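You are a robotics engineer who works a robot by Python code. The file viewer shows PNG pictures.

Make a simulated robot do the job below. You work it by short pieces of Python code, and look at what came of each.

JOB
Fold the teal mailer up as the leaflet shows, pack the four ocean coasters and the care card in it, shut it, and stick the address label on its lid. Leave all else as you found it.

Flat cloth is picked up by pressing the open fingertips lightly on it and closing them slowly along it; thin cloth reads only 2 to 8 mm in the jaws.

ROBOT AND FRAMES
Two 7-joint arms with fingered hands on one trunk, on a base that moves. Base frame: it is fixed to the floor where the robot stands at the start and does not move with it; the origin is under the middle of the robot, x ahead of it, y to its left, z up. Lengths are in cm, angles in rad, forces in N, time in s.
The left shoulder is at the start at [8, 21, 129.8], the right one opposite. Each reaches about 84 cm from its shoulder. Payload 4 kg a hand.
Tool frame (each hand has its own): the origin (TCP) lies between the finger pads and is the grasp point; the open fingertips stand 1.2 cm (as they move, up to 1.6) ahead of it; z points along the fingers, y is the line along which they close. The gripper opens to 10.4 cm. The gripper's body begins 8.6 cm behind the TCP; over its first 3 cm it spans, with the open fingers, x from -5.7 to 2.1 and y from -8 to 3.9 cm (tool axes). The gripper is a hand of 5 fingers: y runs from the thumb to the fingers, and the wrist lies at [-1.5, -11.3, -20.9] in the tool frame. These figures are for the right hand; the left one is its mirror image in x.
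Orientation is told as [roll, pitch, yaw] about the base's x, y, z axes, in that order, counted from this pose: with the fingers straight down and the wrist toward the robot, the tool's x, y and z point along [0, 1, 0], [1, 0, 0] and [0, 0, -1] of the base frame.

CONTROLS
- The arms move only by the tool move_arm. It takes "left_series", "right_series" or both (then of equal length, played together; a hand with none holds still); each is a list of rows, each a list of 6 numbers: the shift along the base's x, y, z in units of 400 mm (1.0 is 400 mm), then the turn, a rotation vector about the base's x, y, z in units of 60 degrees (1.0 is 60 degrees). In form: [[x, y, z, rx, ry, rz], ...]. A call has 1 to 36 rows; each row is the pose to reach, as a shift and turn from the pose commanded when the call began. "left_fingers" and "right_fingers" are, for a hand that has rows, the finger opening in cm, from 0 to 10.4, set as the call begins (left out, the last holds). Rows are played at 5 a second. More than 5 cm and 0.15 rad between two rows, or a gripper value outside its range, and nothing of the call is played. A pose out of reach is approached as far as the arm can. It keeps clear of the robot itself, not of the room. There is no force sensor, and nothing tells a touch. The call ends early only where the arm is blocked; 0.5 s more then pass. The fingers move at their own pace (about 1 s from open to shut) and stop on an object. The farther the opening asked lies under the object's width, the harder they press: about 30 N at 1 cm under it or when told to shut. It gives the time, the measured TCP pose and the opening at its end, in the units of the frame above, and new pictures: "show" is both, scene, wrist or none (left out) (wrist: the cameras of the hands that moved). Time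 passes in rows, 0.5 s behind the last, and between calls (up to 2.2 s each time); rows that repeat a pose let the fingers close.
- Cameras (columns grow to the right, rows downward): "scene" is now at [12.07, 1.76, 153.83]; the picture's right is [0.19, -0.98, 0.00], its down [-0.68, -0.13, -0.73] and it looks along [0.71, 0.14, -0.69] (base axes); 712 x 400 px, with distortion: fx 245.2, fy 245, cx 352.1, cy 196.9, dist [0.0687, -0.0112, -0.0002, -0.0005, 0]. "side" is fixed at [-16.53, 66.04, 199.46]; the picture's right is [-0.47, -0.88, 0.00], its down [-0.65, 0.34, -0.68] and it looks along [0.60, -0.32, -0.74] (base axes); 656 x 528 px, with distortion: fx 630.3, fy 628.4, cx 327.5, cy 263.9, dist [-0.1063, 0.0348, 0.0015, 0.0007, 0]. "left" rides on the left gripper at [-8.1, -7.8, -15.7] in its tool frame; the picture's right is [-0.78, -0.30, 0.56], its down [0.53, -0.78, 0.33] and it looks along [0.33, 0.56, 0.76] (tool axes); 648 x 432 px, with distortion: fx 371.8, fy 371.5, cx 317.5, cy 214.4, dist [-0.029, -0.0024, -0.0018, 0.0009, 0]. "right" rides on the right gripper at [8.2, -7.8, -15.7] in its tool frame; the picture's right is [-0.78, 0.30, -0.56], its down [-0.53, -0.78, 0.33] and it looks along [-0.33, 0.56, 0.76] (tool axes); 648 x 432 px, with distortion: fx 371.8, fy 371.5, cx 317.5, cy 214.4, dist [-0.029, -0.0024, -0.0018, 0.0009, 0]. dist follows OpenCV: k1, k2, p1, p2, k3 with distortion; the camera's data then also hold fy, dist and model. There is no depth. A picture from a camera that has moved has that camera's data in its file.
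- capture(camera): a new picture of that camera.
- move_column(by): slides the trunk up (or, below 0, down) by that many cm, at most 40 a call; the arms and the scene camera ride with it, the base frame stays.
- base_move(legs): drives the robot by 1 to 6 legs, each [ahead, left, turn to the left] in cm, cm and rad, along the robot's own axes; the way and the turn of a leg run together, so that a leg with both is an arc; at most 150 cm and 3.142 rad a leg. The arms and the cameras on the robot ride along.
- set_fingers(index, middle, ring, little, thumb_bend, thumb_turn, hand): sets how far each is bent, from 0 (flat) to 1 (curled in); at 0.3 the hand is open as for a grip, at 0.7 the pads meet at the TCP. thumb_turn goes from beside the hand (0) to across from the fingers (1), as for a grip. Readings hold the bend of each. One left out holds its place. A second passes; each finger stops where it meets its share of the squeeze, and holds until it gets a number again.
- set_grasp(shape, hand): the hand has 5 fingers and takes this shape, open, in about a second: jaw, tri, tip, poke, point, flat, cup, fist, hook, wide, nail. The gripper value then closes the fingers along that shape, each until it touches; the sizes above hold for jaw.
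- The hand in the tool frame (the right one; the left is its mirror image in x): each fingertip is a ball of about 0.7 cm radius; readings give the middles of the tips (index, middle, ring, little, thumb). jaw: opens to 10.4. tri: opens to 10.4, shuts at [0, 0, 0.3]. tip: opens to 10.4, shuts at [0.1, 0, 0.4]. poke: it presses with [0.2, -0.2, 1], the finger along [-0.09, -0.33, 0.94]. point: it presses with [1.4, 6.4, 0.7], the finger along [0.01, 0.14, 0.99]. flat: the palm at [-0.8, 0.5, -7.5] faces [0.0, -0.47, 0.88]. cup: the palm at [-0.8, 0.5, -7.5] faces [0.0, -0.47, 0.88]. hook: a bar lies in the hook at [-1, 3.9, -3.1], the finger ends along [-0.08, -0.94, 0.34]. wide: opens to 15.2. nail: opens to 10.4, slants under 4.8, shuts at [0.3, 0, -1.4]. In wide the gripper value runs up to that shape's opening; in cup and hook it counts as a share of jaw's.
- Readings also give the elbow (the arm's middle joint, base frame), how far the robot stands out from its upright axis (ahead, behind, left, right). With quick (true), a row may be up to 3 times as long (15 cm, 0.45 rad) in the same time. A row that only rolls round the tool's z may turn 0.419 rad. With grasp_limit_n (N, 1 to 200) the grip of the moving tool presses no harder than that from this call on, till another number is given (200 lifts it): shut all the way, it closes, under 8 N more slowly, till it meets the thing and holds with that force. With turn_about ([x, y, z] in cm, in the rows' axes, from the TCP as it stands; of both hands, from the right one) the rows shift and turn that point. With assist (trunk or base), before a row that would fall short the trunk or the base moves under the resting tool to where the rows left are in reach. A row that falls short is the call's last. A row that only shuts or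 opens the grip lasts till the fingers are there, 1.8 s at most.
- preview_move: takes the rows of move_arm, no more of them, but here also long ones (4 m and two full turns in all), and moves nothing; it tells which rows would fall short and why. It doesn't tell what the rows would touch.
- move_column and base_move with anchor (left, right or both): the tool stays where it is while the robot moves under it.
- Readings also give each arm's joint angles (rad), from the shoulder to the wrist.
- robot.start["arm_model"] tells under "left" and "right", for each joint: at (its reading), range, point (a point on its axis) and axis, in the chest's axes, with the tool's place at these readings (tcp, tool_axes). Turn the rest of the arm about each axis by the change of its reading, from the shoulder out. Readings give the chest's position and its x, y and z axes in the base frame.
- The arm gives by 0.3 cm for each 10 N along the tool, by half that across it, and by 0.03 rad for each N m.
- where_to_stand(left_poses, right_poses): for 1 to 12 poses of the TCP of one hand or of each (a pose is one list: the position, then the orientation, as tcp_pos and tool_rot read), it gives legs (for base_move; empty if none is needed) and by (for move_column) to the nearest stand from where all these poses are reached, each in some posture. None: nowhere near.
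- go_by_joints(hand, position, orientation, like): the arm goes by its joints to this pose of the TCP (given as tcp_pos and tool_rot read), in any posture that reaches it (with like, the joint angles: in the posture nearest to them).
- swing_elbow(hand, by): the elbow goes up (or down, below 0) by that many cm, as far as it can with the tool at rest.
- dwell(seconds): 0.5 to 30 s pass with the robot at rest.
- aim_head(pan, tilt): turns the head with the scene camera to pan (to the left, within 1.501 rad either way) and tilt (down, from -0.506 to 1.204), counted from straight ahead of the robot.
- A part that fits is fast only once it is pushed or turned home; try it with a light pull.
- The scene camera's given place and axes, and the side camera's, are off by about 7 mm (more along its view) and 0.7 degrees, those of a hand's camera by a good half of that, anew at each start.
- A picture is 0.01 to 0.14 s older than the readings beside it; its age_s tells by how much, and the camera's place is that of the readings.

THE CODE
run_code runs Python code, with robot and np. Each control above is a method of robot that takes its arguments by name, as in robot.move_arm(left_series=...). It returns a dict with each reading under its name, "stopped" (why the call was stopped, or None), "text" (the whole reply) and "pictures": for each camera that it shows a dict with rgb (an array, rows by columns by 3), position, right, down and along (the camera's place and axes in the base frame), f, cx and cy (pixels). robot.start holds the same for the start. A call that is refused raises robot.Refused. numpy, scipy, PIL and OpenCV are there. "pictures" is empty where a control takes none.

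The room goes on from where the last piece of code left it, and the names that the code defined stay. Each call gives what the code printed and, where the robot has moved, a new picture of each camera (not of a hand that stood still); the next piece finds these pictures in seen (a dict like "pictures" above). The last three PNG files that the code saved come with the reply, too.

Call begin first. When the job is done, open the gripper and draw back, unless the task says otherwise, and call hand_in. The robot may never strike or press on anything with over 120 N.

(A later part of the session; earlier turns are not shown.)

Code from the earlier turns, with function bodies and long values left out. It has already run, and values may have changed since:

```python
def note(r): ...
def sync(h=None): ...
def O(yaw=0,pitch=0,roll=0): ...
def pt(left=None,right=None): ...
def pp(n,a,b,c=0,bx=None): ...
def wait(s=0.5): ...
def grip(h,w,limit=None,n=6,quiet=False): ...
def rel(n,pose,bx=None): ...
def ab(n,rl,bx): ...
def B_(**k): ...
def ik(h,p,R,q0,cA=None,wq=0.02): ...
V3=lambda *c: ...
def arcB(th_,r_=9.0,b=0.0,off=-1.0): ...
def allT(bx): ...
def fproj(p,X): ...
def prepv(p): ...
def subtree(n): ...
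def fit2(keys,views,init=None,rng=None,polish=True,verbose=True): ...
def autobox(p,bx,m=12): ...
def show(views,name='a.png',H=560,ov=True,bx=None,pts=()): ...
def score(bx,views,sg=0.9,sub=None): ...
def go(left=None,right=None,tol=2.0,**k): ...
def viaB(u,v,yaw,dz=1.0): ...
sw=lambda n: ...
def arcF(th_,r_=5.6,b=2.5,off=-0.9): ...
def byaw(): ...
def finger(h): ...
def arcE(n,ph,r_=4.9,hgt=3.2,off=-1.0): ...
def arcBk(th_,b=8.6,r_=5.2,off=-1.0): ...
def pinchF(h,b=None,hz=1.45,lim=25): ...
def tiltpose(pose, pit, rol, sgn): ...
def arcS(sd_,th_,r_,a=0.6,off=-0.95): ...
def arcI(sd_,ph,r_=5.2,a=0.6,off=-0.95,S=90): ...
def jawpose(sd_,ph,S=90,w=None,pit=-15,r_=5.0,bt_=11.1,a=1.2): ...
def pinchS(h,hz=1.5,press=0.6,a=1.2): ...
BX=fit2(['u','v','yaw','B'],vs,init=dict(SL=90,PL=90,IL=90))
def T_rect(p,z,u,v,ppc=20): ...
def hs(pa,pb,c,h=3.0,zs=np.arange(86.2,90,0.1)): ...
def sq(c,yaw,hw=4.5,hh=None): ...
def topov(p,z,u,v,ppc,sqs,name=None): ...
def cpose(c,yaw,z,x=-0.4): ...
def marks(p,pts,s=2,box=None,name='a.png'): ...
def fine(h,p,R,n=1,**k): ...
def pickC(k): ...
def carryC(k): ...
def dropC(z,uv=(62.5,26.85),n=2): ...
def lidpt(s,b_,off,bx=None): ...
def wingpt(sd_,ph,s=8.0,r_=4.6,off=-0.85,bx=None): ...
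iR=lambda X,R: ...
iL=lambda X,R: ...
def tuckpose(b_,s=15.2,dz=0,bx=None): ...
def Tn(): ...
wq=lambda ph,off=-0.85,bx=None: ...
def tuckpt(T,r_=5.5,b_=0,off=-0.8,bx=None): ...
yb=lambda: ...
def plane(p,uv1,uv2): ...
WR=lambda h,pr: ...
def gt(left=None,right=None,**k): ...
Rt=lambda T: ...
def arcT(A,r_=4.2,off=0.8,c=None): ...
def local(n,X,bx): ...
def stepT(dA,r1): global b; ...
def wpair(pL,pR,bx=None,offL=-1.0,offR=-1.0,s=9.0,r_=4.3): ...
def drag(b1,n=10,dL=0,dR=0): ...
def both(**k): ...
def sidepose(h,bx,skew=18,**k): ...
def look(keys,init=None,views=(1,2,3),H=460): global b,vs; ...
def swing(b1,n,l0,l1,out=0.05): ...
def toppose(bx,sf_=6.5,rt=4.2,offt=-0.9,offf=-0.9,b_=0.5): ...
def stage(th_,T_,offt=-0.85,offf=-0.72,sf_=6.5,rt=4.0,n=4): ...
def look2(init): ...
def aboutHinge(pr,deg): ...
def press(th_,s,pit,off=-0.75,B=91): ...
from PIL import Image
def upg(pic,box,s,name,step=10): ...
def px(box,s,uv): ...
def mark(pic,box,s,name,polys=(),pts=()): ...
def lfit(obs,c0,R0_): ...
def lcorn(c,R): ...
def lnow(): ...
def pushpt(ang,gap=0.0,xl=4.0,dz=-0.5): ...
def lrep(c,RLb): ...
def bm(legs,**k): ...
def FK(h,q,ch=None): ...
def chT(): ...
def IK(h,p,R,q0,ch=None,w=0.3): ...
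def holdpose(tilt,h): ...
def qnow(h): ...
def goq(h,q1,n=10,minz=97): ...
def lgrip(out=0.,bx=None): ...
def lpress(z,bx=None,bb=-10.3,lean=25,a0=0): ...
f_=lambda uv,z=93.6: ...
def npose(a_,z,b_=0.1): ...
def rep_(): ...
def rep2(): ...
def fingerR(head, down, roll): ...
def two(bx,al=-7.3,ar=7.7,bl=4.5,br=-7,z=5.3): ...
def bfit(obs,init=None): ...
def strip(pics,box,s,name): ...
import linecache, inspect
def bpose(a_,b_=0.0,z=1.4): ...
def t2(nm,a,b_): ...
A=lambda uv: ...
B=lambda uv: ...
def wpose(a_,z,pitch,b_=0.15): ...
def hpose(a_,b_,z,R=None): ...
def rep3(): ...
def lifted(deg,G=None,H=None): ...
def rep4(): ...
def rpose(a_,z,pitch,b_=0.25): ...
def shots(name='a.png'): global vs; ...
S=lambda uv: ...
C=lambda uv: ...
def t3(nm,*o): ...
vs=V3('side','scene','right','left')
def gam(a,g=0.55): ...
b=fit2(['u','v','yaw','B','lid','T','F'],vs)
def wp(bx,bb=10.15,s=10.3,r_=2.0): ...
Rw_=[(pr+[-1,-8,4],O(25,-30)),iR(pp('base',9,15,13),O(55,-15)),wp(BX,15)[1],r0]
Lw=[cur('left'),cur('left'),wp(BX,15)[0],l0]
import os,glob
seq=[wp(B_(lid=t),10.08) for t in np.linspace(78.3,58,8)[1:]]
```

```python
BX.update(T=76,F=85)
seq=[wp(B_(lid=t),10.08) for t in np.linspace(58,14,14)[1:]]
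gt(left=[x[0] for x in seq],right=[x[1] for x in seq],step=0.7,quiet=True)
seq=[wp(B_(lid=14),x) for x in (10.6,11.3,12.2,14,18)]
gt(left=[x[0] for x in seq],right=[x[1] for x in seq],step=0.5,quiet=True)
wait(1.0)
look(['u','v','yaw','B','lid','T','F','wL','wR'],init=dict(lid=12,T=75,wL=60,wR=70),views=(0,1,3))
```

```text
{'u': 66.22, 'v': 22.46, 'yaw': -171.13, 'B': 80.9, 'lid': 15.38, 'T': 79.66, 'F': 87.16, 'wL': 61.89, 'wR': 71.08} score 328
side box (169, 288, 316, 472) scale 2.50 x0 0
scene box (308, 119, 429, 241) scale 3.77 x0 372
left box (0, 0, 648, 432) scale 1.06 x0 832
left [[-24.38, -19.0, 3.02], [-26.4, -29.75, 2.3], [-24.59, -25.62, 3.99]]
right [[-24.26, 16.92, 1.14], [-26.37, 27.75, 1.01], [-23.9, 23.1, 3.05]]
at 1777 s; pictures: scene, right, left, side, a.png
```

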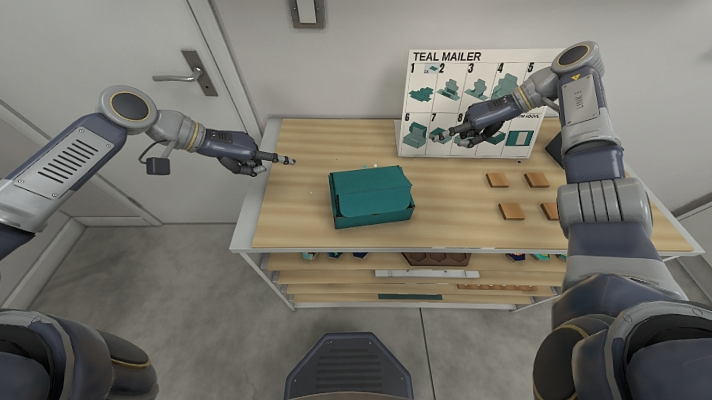

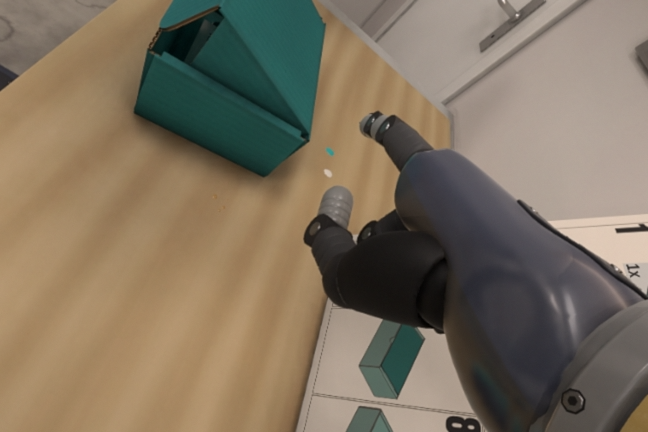

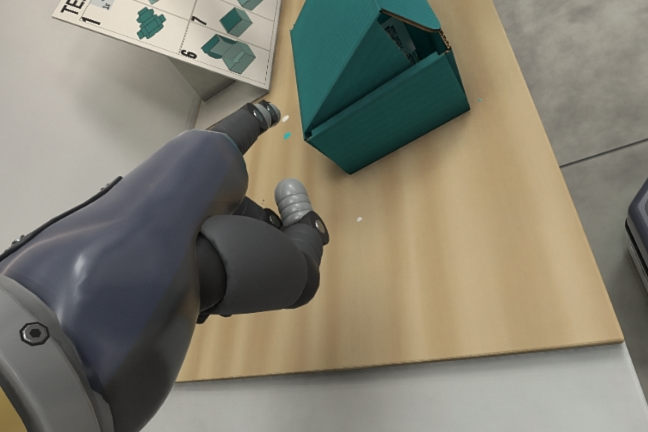

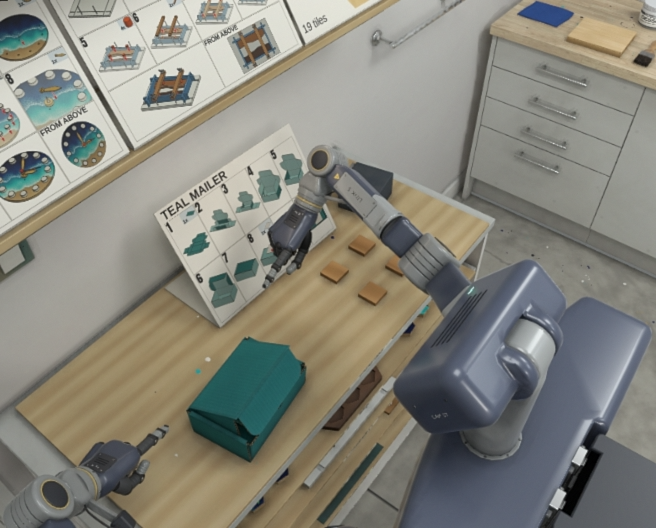

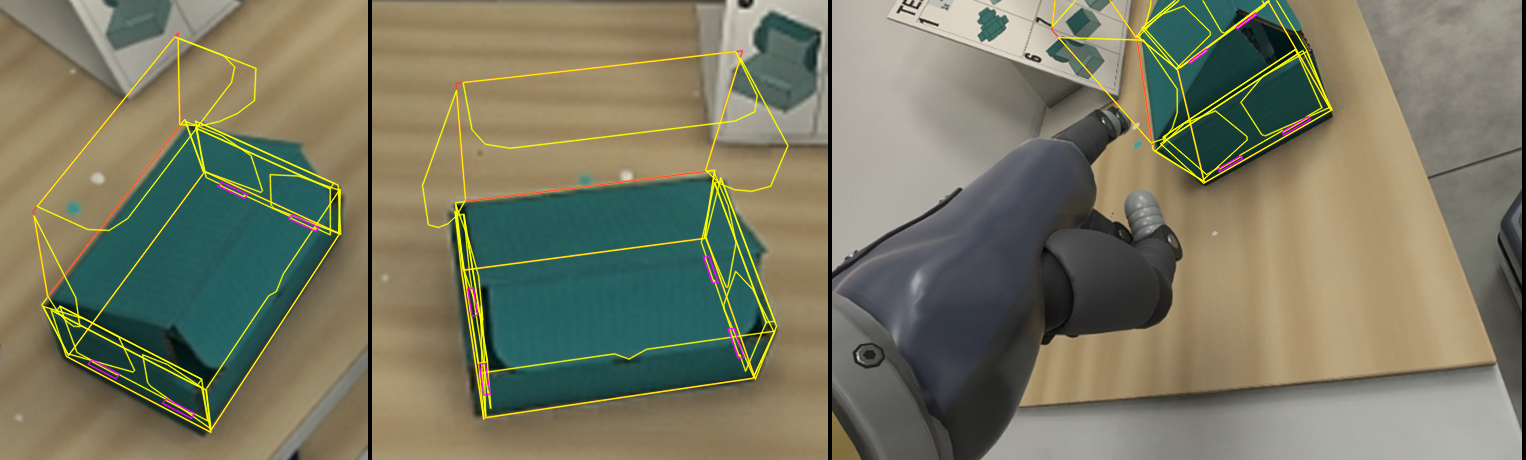

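```python
BX.update(u=66.0,v=22.5,yaw=-171,B=83,lid=70,T=74,F=85,wL=88,wR=88)
b=fit2(['u','v','yaw','B','lid','T','F'],vs);BX.update(b)
show([vs[0],vs[2],vs[3]],bx=b,H=460)
Image.fromarray(np.hstack([np.array(Image.fromarray(gam(vs[2]['rgb'],0.7)).crop((120,0,340,180)).resize((990,810),Image.BICUBIC)),np.array(Image.fromarray(gam(vs[3]['rgb'],0.7)).crop((270,0,490,180)).resize((990,810),Image.BICUBIC))])).save('b.png')
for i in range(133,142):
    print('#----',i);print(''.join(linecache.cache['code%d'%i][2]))
```

```text
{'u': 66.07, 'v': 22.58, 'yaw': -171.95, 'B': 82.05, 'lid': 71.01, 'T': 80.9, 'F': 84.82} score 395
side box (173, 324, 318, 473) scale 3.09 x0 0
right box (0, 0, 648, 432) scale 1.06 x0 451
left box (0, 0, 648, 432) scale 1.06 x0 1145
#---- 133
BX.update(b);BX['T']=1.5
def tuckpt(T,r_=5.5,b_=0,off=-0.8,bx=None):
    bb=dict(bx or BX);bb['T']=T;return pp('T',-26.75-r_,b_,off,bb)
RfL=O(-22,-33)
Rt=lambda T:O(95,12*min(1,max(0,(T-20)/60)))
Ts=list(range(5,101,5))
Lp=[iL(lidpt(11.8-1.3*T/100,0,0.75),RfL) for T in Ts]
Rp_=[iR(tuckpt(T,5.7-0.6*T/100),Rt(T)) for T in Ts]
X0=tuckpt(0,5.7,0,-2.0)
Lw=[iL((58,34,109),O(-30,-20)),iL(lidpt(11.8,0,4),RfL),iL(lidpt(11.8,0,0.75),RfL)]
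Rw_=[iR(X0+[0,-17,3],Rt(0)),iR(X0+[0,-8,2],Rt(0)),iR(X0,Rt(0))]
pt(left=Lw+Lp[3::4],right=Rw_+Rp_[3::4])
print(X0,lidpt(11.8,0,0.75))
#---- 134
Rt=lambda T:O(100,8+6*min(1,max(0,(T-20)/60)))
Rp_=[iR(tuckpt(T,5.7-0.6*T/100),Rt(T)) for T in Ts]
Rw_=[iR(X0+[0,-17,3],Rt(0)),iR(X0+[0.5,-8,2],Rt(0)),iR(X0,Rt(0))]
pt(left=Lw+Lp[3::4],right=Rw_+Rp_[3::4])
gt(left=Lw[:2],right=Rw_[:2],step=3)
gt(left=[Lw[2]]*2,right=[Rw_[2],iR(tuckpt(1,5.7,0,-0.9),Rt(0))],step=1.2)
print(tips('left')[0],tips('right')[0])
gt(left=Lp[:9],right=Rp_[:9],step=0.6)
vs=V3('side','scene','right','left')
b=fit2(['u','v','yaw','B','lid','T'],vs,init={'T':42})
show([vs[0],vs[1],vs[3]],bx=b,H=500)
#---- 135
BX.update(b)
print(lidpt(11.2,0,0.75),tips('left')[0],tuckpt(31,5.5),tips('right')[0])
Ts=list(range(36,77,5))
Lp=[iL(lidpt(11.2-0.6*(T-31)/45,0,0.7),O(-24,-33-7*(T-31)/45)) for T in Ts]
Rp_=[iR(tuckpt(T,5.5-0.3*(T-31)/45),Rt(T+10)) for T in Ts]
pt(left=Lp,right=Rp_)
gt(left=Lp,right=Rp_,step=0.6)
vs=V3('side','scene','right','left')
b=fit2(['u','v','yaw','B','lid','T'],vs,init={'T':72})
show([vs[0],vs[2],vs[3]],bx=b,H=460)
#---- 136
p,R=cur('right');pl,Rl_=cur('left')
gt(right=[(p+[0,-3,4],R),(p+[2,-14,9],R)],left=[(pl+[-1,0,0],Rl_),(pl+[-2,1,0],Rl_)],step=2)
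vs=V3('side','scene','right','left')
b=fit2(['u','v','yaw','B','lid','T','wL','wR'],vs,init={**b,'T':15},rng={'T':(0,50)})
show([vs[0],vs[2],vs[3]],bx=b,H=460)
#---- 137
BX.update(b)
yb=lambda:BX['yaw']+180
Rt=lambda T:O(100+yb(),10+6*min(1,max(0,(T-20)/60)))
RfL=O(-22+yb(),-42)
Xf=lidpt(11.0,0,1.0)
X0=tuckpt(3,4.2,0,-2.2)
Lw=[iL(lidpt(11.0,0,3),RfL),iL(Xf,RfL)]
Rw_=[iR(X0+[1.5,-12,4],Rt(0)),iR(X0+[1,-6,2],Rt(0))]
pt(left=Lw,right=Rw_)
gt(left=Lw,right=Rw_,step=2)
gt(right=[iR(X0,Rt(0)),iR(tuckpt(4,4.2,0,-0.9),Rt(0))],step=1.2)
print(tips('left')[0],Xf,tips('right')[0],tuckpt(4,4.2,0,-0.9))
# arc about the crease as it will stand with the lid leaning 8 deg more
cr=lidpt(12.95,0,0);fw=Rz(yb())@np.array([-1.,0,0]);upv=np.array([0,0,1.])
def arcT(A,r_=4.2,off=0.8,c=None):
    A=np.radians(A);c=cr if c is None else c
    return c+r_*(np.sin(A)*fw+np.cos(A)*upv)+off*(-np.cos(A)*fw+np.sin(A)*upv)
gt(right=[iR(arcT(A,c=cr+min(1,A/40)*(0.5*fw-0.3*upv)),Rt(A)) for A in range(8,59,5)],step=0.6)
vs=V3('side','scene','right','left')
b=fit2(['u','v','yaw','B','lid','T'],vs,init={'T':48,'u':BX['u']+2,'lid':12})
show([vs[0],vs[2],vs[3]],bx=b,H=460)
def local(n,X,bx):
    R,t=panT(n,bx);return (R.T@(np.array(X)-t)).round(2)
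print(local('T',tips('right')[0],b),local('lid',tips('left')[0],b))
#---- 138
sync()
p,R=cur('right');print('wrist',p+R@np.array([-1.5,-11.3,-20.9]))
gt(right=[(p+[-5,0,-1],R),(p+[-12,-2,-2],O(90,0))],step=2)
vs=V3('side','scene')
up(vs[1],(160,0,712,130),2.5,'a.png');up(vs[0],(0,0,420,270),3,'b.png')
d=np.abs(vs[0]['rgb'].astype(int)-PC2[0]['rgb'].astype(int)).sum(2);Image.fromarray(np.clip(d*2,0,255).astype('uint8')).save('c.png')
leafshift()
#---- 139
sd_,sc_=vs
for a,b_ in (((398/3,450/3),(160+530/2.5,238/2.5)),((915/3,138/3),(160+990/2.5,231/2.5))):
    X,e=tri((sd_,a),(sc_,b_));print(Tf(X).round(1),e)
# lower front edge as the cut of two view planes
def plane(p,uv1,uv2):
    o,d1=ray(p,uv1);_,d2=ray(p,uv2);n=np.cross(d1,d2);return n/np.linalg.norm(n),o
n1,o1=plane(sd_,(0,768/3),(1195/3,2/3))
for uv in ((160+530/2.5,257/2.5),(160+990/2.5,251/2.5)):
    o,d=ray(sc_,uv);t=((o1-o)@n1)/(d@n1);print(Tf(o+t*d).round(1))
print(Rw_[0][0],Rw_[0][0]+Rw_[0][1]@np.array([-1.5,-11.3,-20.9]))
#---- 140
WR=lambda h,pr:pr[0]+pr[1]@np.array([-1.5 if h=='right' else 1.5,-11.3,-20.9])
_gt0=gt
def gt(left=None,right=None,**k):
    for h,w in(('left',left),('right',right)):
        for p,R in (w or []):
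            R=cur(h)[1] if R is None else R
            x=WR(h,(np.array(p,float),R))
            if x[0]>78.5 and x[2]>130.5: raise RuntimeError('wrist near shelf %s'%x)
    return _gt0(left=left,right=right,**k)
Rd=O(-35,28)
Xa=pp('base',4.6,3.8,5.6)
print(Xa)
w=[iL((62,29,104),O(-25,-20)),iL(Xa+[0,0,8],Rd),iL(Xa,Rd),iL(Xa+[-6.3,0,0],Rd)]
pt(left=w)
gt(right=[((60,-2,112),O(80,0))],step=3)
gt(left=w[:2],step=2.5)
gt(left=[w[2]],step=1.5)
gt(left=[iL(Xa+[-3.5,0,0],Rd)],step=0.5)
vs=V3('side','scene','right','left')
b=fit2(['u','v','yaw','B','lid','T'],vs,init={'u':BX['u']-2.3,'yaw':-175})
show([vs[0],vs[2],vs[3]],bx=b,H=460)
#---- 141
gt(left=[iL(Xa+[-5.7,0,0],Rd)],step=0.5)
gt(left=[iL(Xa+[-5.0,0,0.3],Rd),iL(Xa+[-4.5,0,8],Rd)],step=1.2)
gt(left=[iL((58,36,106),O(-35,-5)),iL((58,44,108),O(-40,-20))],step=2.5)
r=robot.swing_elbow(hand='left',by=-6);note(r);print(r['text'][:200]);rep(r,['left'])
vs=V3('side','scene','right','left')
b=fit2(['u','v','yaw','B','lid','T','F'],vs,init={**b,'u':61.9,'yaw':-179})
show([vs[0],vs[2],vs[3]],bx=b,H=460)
at 1777 s; pictures: a.png, b.png
```

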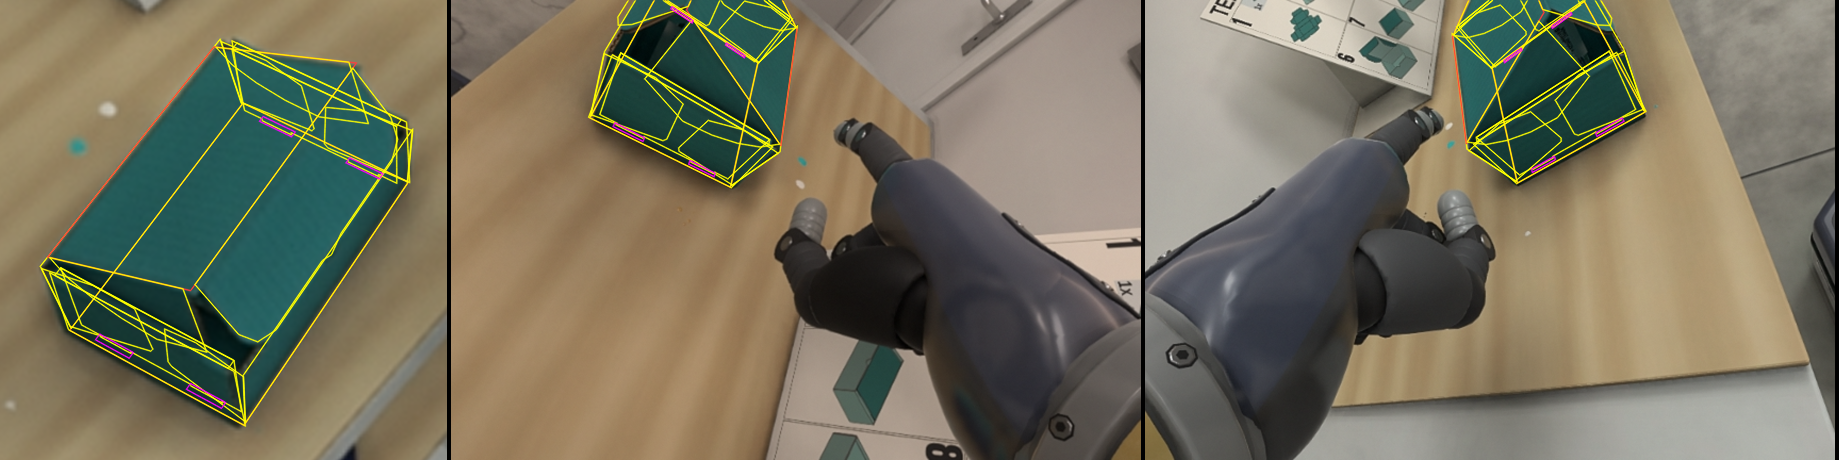

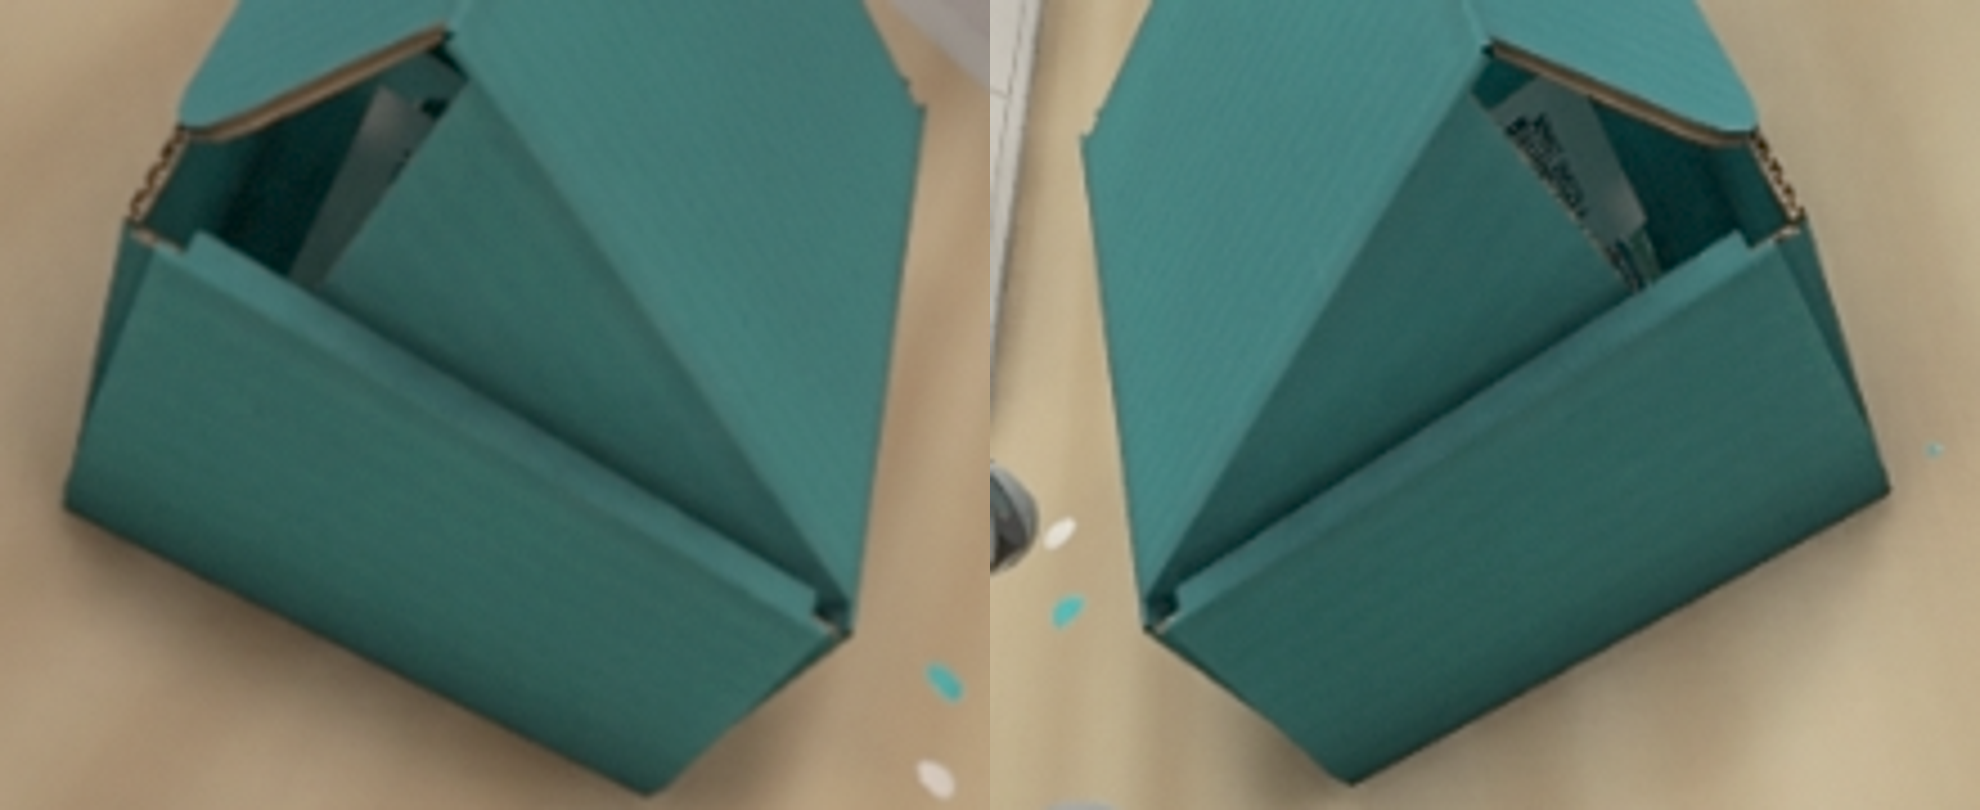

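```python
y=BX['yaw']+180
RV_=O(-88+y,-20);dV=RV_@O(0,0).T@np.array([np.cos(np.radians(41.3)),0,-np.sin(np.radians(41.3))])
def vpose(bx,c=2.6,s=12.4,ins=1.7): return iL(pp('lid',-13.8-s,-9.25,c,bx)+ins*dV,RV_)
RD=O(y-5,0)
def dpose(z,a_=5.3,b_=-9.85):
    X=pp('base',a_,b_,0);X[2]=z;return iR(X,RD)
Rw_=[iR(pp('base',8,18,17),O(60,-5)),iR(pp('base',15,3,15),O(25,-5)),dpose(98.5,11,-9.5),dpose(95.0,5.8)]
Lw=[iL(pp('base',2,-19,14),O(-82,-10)),vpose(BX,ins=-6),vpose(BX,ins=-6),vpose(BX,ins=-3)]
print(pt(left=Lw+[vpose(B_(lid=t)) for t in (71,40,0,-35)],right=Rw_+[Rw_[-1]]*4)['text'][:10])
```

```text
right hand would fall short: row 2, 3, 4, 5, 6, 7, 8 (row 2: the arm would meet the robot's body; short by 5.1 cm and 0.14 rad; another posture of the arm reaches the last pose; with assist the robot looks for a place from which the rows are in reach)
left fingertips at the last pose, as now bent (base frame): [[57.6, 63.1, 103.6], [53.0, 73.1, 103.1], [54.0, 74.4, 103.5], [54.9, 75.2, 103.9], [53.7, 68.4, 102.0]]
right fingertips at the last pose, as now bent (base frame): [[39.6, 54.0, 95.0], [31.6, 47.1, 98.3], [32.0, 45.7, 98.7], [32.6, 44.6, 99.2], [33.6, 51.3, 95.2]]
right hand
at 1777 s; pictures: scene, side
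```

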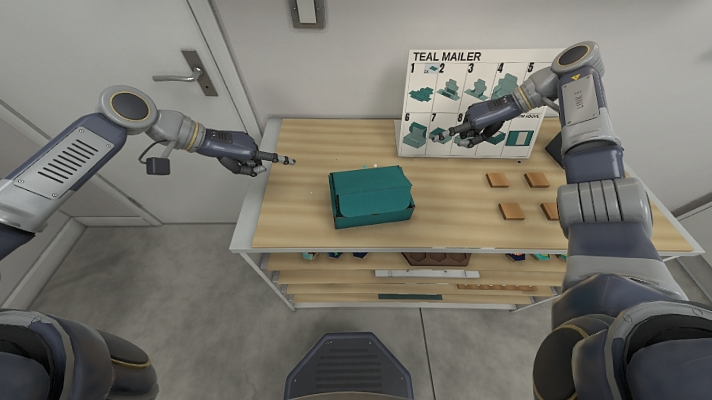

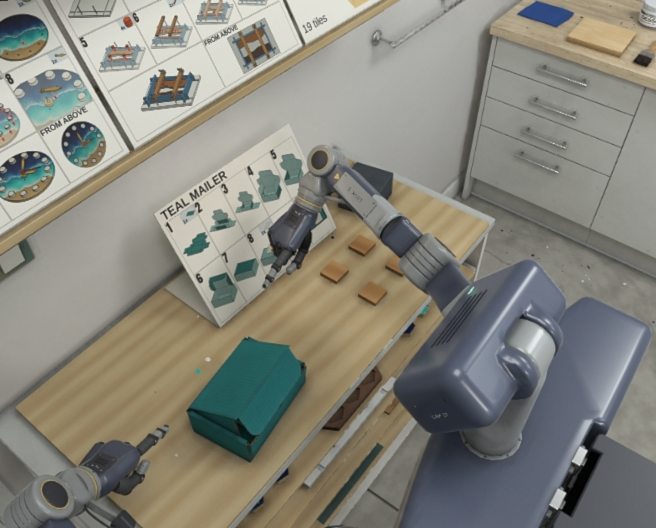

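```python
RD=O(y-2,10)
Rw_=[iR(pp('base',4,14,19),O(55,5)),iR(pp('base',6,-2,19),O(25,10)),dpose(99.5,7.5,-10.2),dpose(95.0,5.6)]
print(pt(left=Lw+[vpose(B_(lid=t)) for t in (71,40,0,-35)],right=Rw_+[Rw_[-1]]*4)['text'][:10])
```

```text
right hand would fall short: row 2, 3, 4, 5, 6, 7, 8 (row 2: joint 6, 7 at its end (1 is at the shoulder); short by 12.1 cm and 0.297 rad; another posture of the arm reaches the last pose; with assist the robot looks for a place from which the rows are in reach)
left fingertips at the last pose, as now bent (base frame): [[57.6, 63.1, 103.6], [53.0, 73.1, 103.1], [54.0, 74.4, 103.5], [54.9, 75.2, 103.9], [53.7, 68.4, 102.0]]
right fingertips at the last pose, as now bent (base frame): [[39.7, 54.1, 95.0], [32.7, 47.2, 100.1], [33.3, 45.8, 100.5], [34.0, 44.8, 101.0], [34.0, 51.2, 96.4]]
right hand
at 1777 s; pictures: scene, side
```

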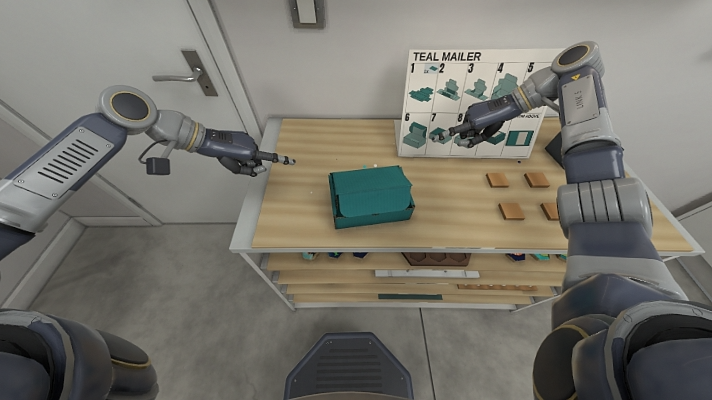

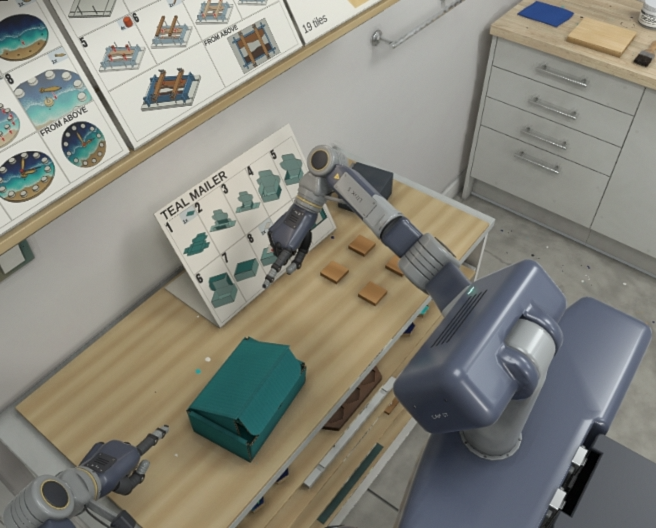

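```python
note(robot.move_column(by=6,anchor='both'));sync()
RD=O(y-2,3)
Rw_=[iR(pp('base',4,17,14),O(65,-8)),iR(pp('base',11,6,12),O(35,-8)),iR(pp('base',11,-4,12),O(15,-3)),dpose(97.5,8.5,-10.3),dpose(95.0,5.6)]
Lw=[iL(pp('base',2,-19,14),O(-82,-10)),vpose(BX,ins=-6),vpose(BX,ins=-6),vpose(BX,ins=-6),vpose(BX,ins=-3)]
print(pt(left=Lw+[vpose(B_(lid=t)) for t in (71,40,0,-35)],right=Rw_+[Rw_[-1]]*4)['text'][:10])
```

```text
every row is in reach
left fingertips at the last pose, as now bent (base frame): [[57.7, 63.2, 103.8], [53.1, 73.1, 103.2], [54.1, 74.4, 103.7], [55.0, 75.2, 104.1], [53.8, 68.4, 102.2]]
right fingertips at the last pose, as now bent (base frame): [[39.8, 53.9, 95.2], [32.4, 46.7, 99.0], [33.0, 45.3, 99.5], [33.6, 44.3, 100.0], [34.1, 50.9, 95.8]]
every row
at 1778 s; pictures: scene, side
```

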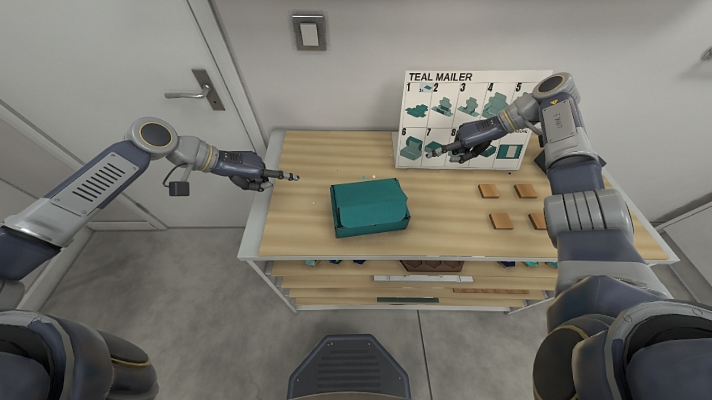

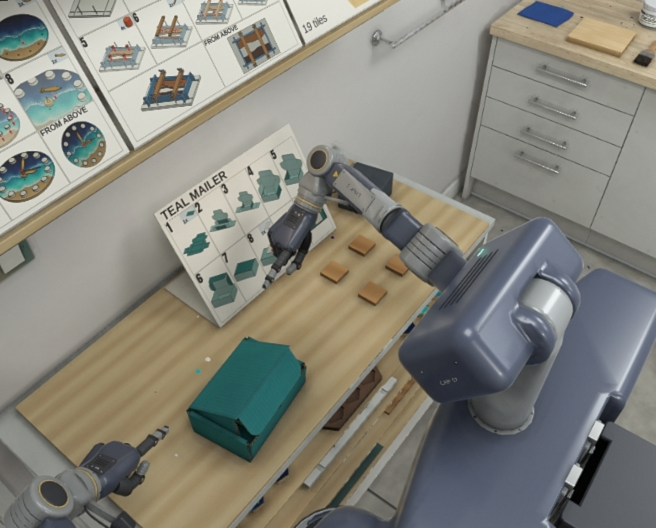

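```python
gt(left=Lw,right=Rw_,step=2.0,quiet=True)
look(['u','v','yaw','B','lid','T','F'],views=(0,2,3));rep4()
Image.fromarray(np.hstack([np.array(Image.fromarray(gam(vs[2]['rgb'],0.7)).crop((260,20,480,200)).resize((990,810),Image.BICUBIC)),np.array(Image.fromarray(gam(vs[3]['rgb'],0.7)).crop((180,0,400,180)).resize((990,810),Image.BICUBIC))])).save('b.png')
```

```text
{'u': 65.99, 'v': 22.65, 'yaw': -172.67, 'B': 81.98, 'lid': 72.42, 'T': 82.8, 'F': 85.51} score 354
side box (173, 324, 318, 473) scale 3.09 x0 0
right box (0, 0, 648, 432) scale 1.06 x0 451
left box (0, 0, 648, 432) scale 1.06 x0 1145
left [[-26.78, -11.98, 1.38], [-25.21, -22.84, 1.21], [-26.45, -18.5, 2.9]]
right [[-26.62, -9.83, 4.07], [-37.42, -7.8, 5.02], [-32.63, -10.45, 6.39]]
R [ 5.57 -9.98  8.9 ] err [-0.01 -0.04  0.08] | L [  4.53 -12.12  11.39] err [ 0.01 -0.02 -0.07]
    [1.21, 9.61, -2.61] [-1.12, 9.57, -2.53]
at 1786 s; pictures: scene, right, left, side, a.png, b.png
```

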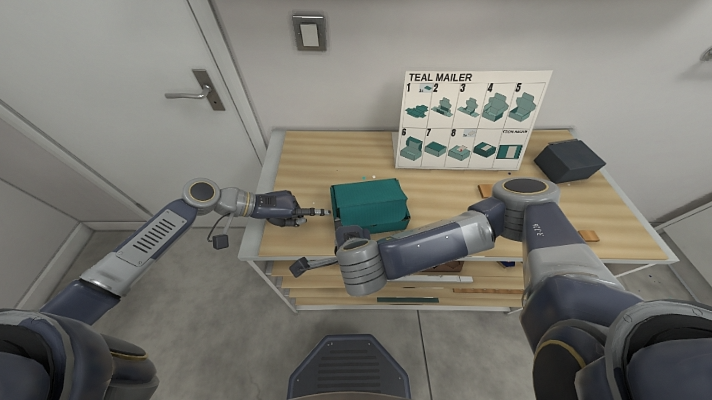

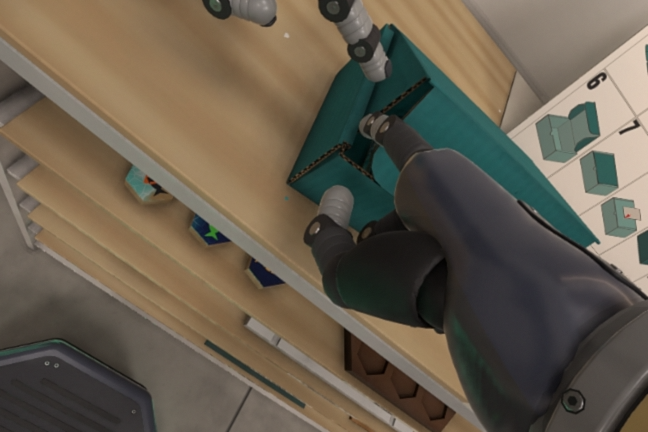

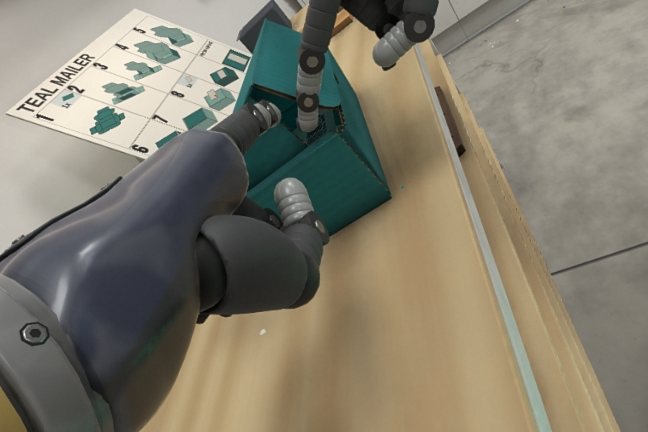

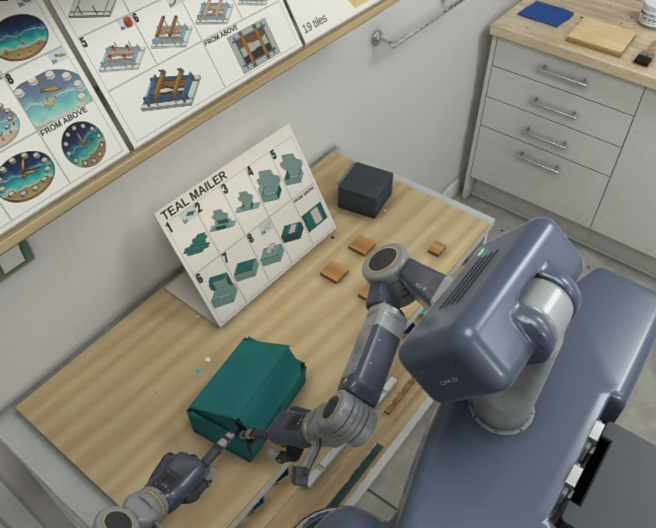

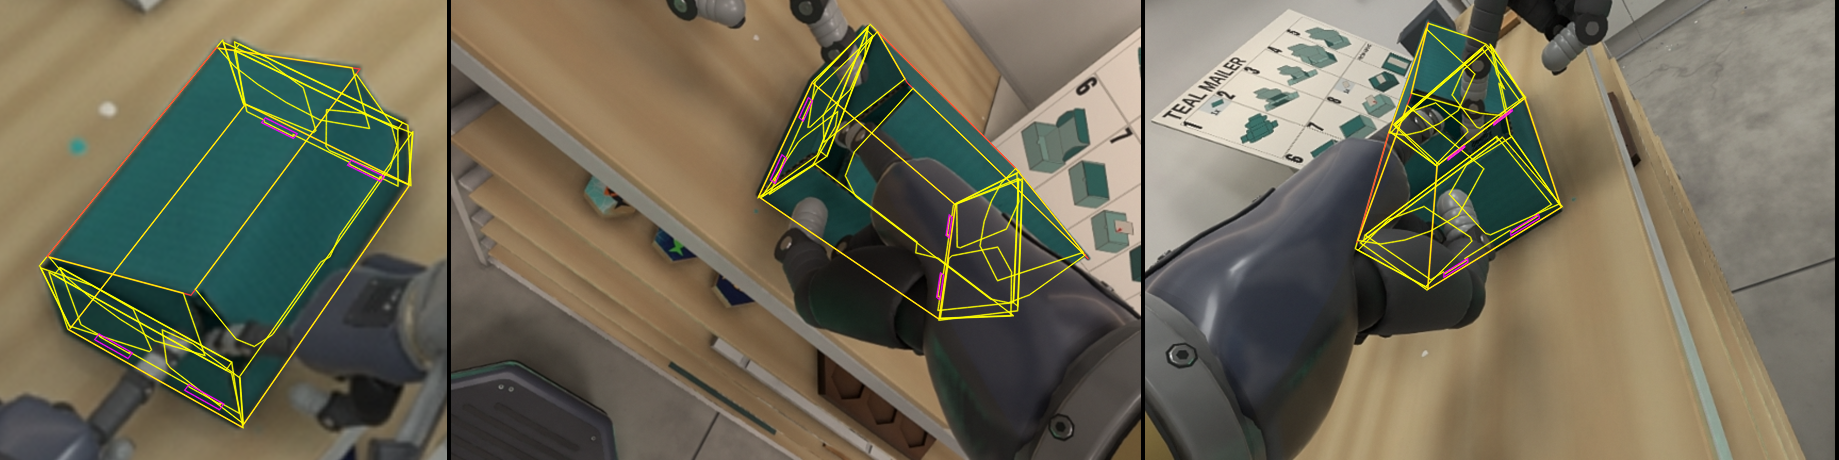

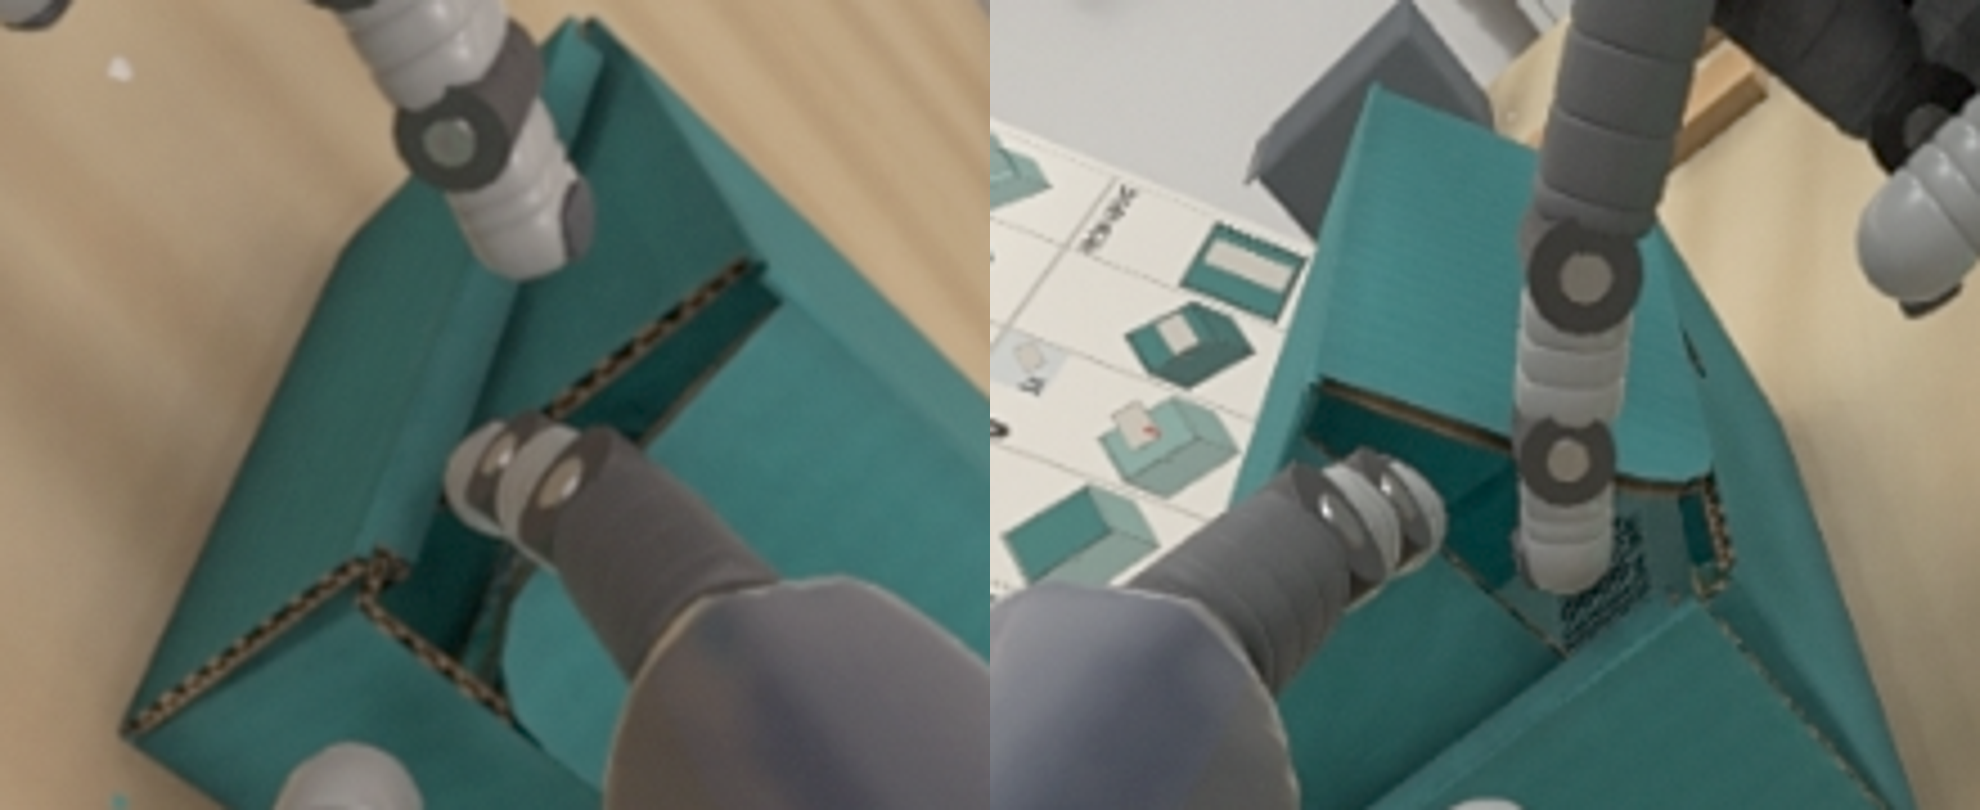

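```python
BX.update(b)
gt(right=[dpose(94.6,5.7),dpose(93.5,5.7)],step=0.25,quiet=True)
gt(left=[vpose(BX,ins=-1,c=2.9),vpose(BX,c=2.7)],step=0.4,quiet=True);rep4()
gt(left=[vpose(B_(lid=t),c=2.3) for t in np.linspace(70,42,9)],step=0.7,quiet=True);rep4()
look(['u','v','yaw','B','lid','T','F'],init=dict(lid=44,T=72),views=(0,2,3))
```

```text
R [ 5.54 -9.9   7.69] err [-0.1  -0.01  0.33] | L [ 4.59 -7.74  9.14] err [0.03 0.07 0.19]
    [1.16, 9.7, -2.44] [-1.17, 9.35, -2.11]
R [ 5.49 -9.79  7.85] err [-0.14  0.17  0.39] | L [ 2.07 -7.82 14.83] err [0.1  0.21 0.25]
    [1.32, 9.69, -2.58] [-2.09, 8.96, -1.78]
{'u': 65.89, 'v': 22.89, 'yaw': -172.2, 'B': 84.13, 'lid': 45.94, 'T': 76.08, 'F': 88.17} score 440
side box (173, 314, 317, 475) scale 2.86 x0 0
right box (0, 0, 648, 432) scale 1.06 x0 415
left box (0, 0, 648, 432) scale 1.06 x0 1109
left [[-25.78, -7.58, 2.17], [-24.35, -18.13, -0.05], [-24.83, -13.82, 2.02]]
right [[-22.62, -9.59, 9.26], [-32.08, -7.64, 14.82], [-27.13, -10.22, 13.98]]
at 1796 s; pictures: scene, right, left, side, a.png
```

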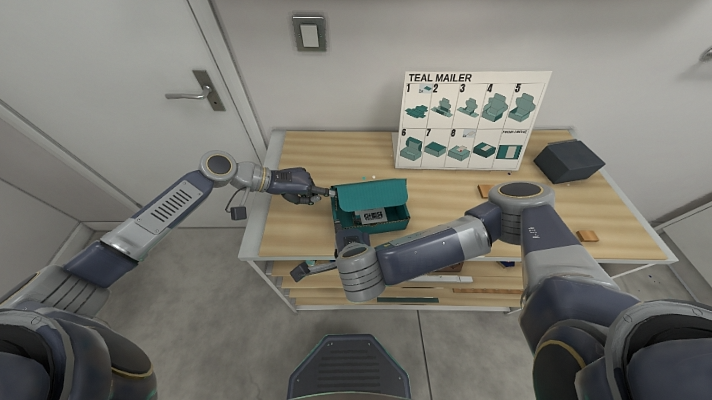

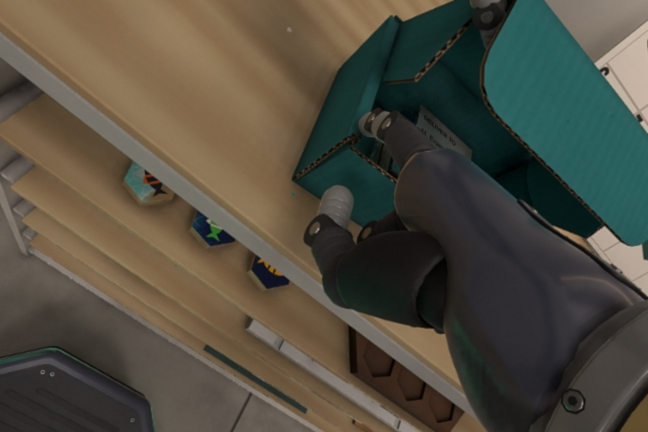

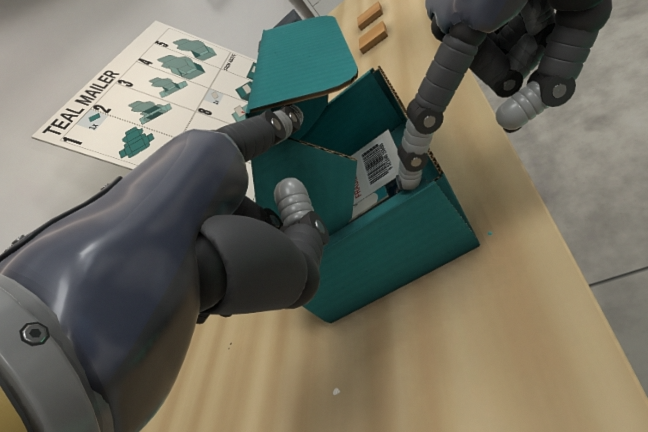

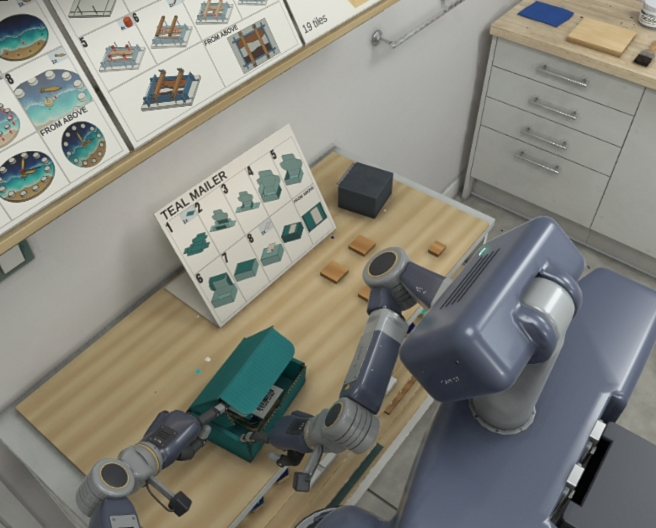

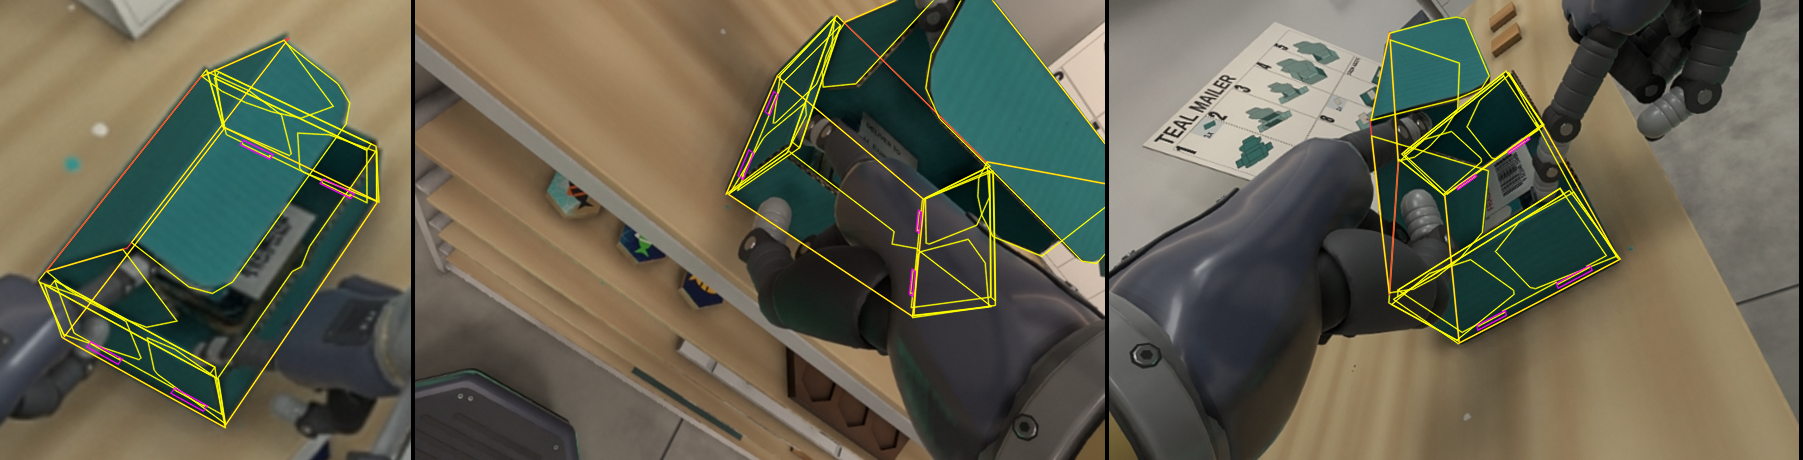

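```python
gt(left=[vpose(B_(lid=t),c=2.2) for t in np.linspace(40,2,12)],step=0.7,quiet=True);rep4()
look(['u','v','yaw','B','lid','T','wL','wR'],init=dict(lid=6,T=75,wL=70,wR=72),views=(0,1,3))
```

```text
R [ 5.48 -9.73  7.75] err [-0.04  0.03  0.25] | L [-7.61 -7.82 18.71] err [0.17 0.24 0.28]
    [1.09, 9.77, -2.75] [-0.28, 9.11, -2.01]
{'u': 66.17, 'v': 23.39, 'yaw': -182.37, 'B': 84.65, 'lid': 8.19, 'T': 84.23, 'wL': 70.98, 'wR': 75.74} score 537
side box (161, 290, 318, 476) scale 2.47 x0 0
scene box (311, 139, 421, 246) scale 4.30 x0 392
left box (0, 0, 648, 432) scale 1.06 x0 868
left [[-25.5, -8.24, 0.75], [-25.6, -18.77, 1.81], [-24.69, -14.18, 2.97]]
right [[-15.2, -7.92, 14.5], [-19.32, -4.38, 24.21], [-15.86, -7.59, 21.11]]
at 1801 s; pictures: scene, left, side, a.png
```

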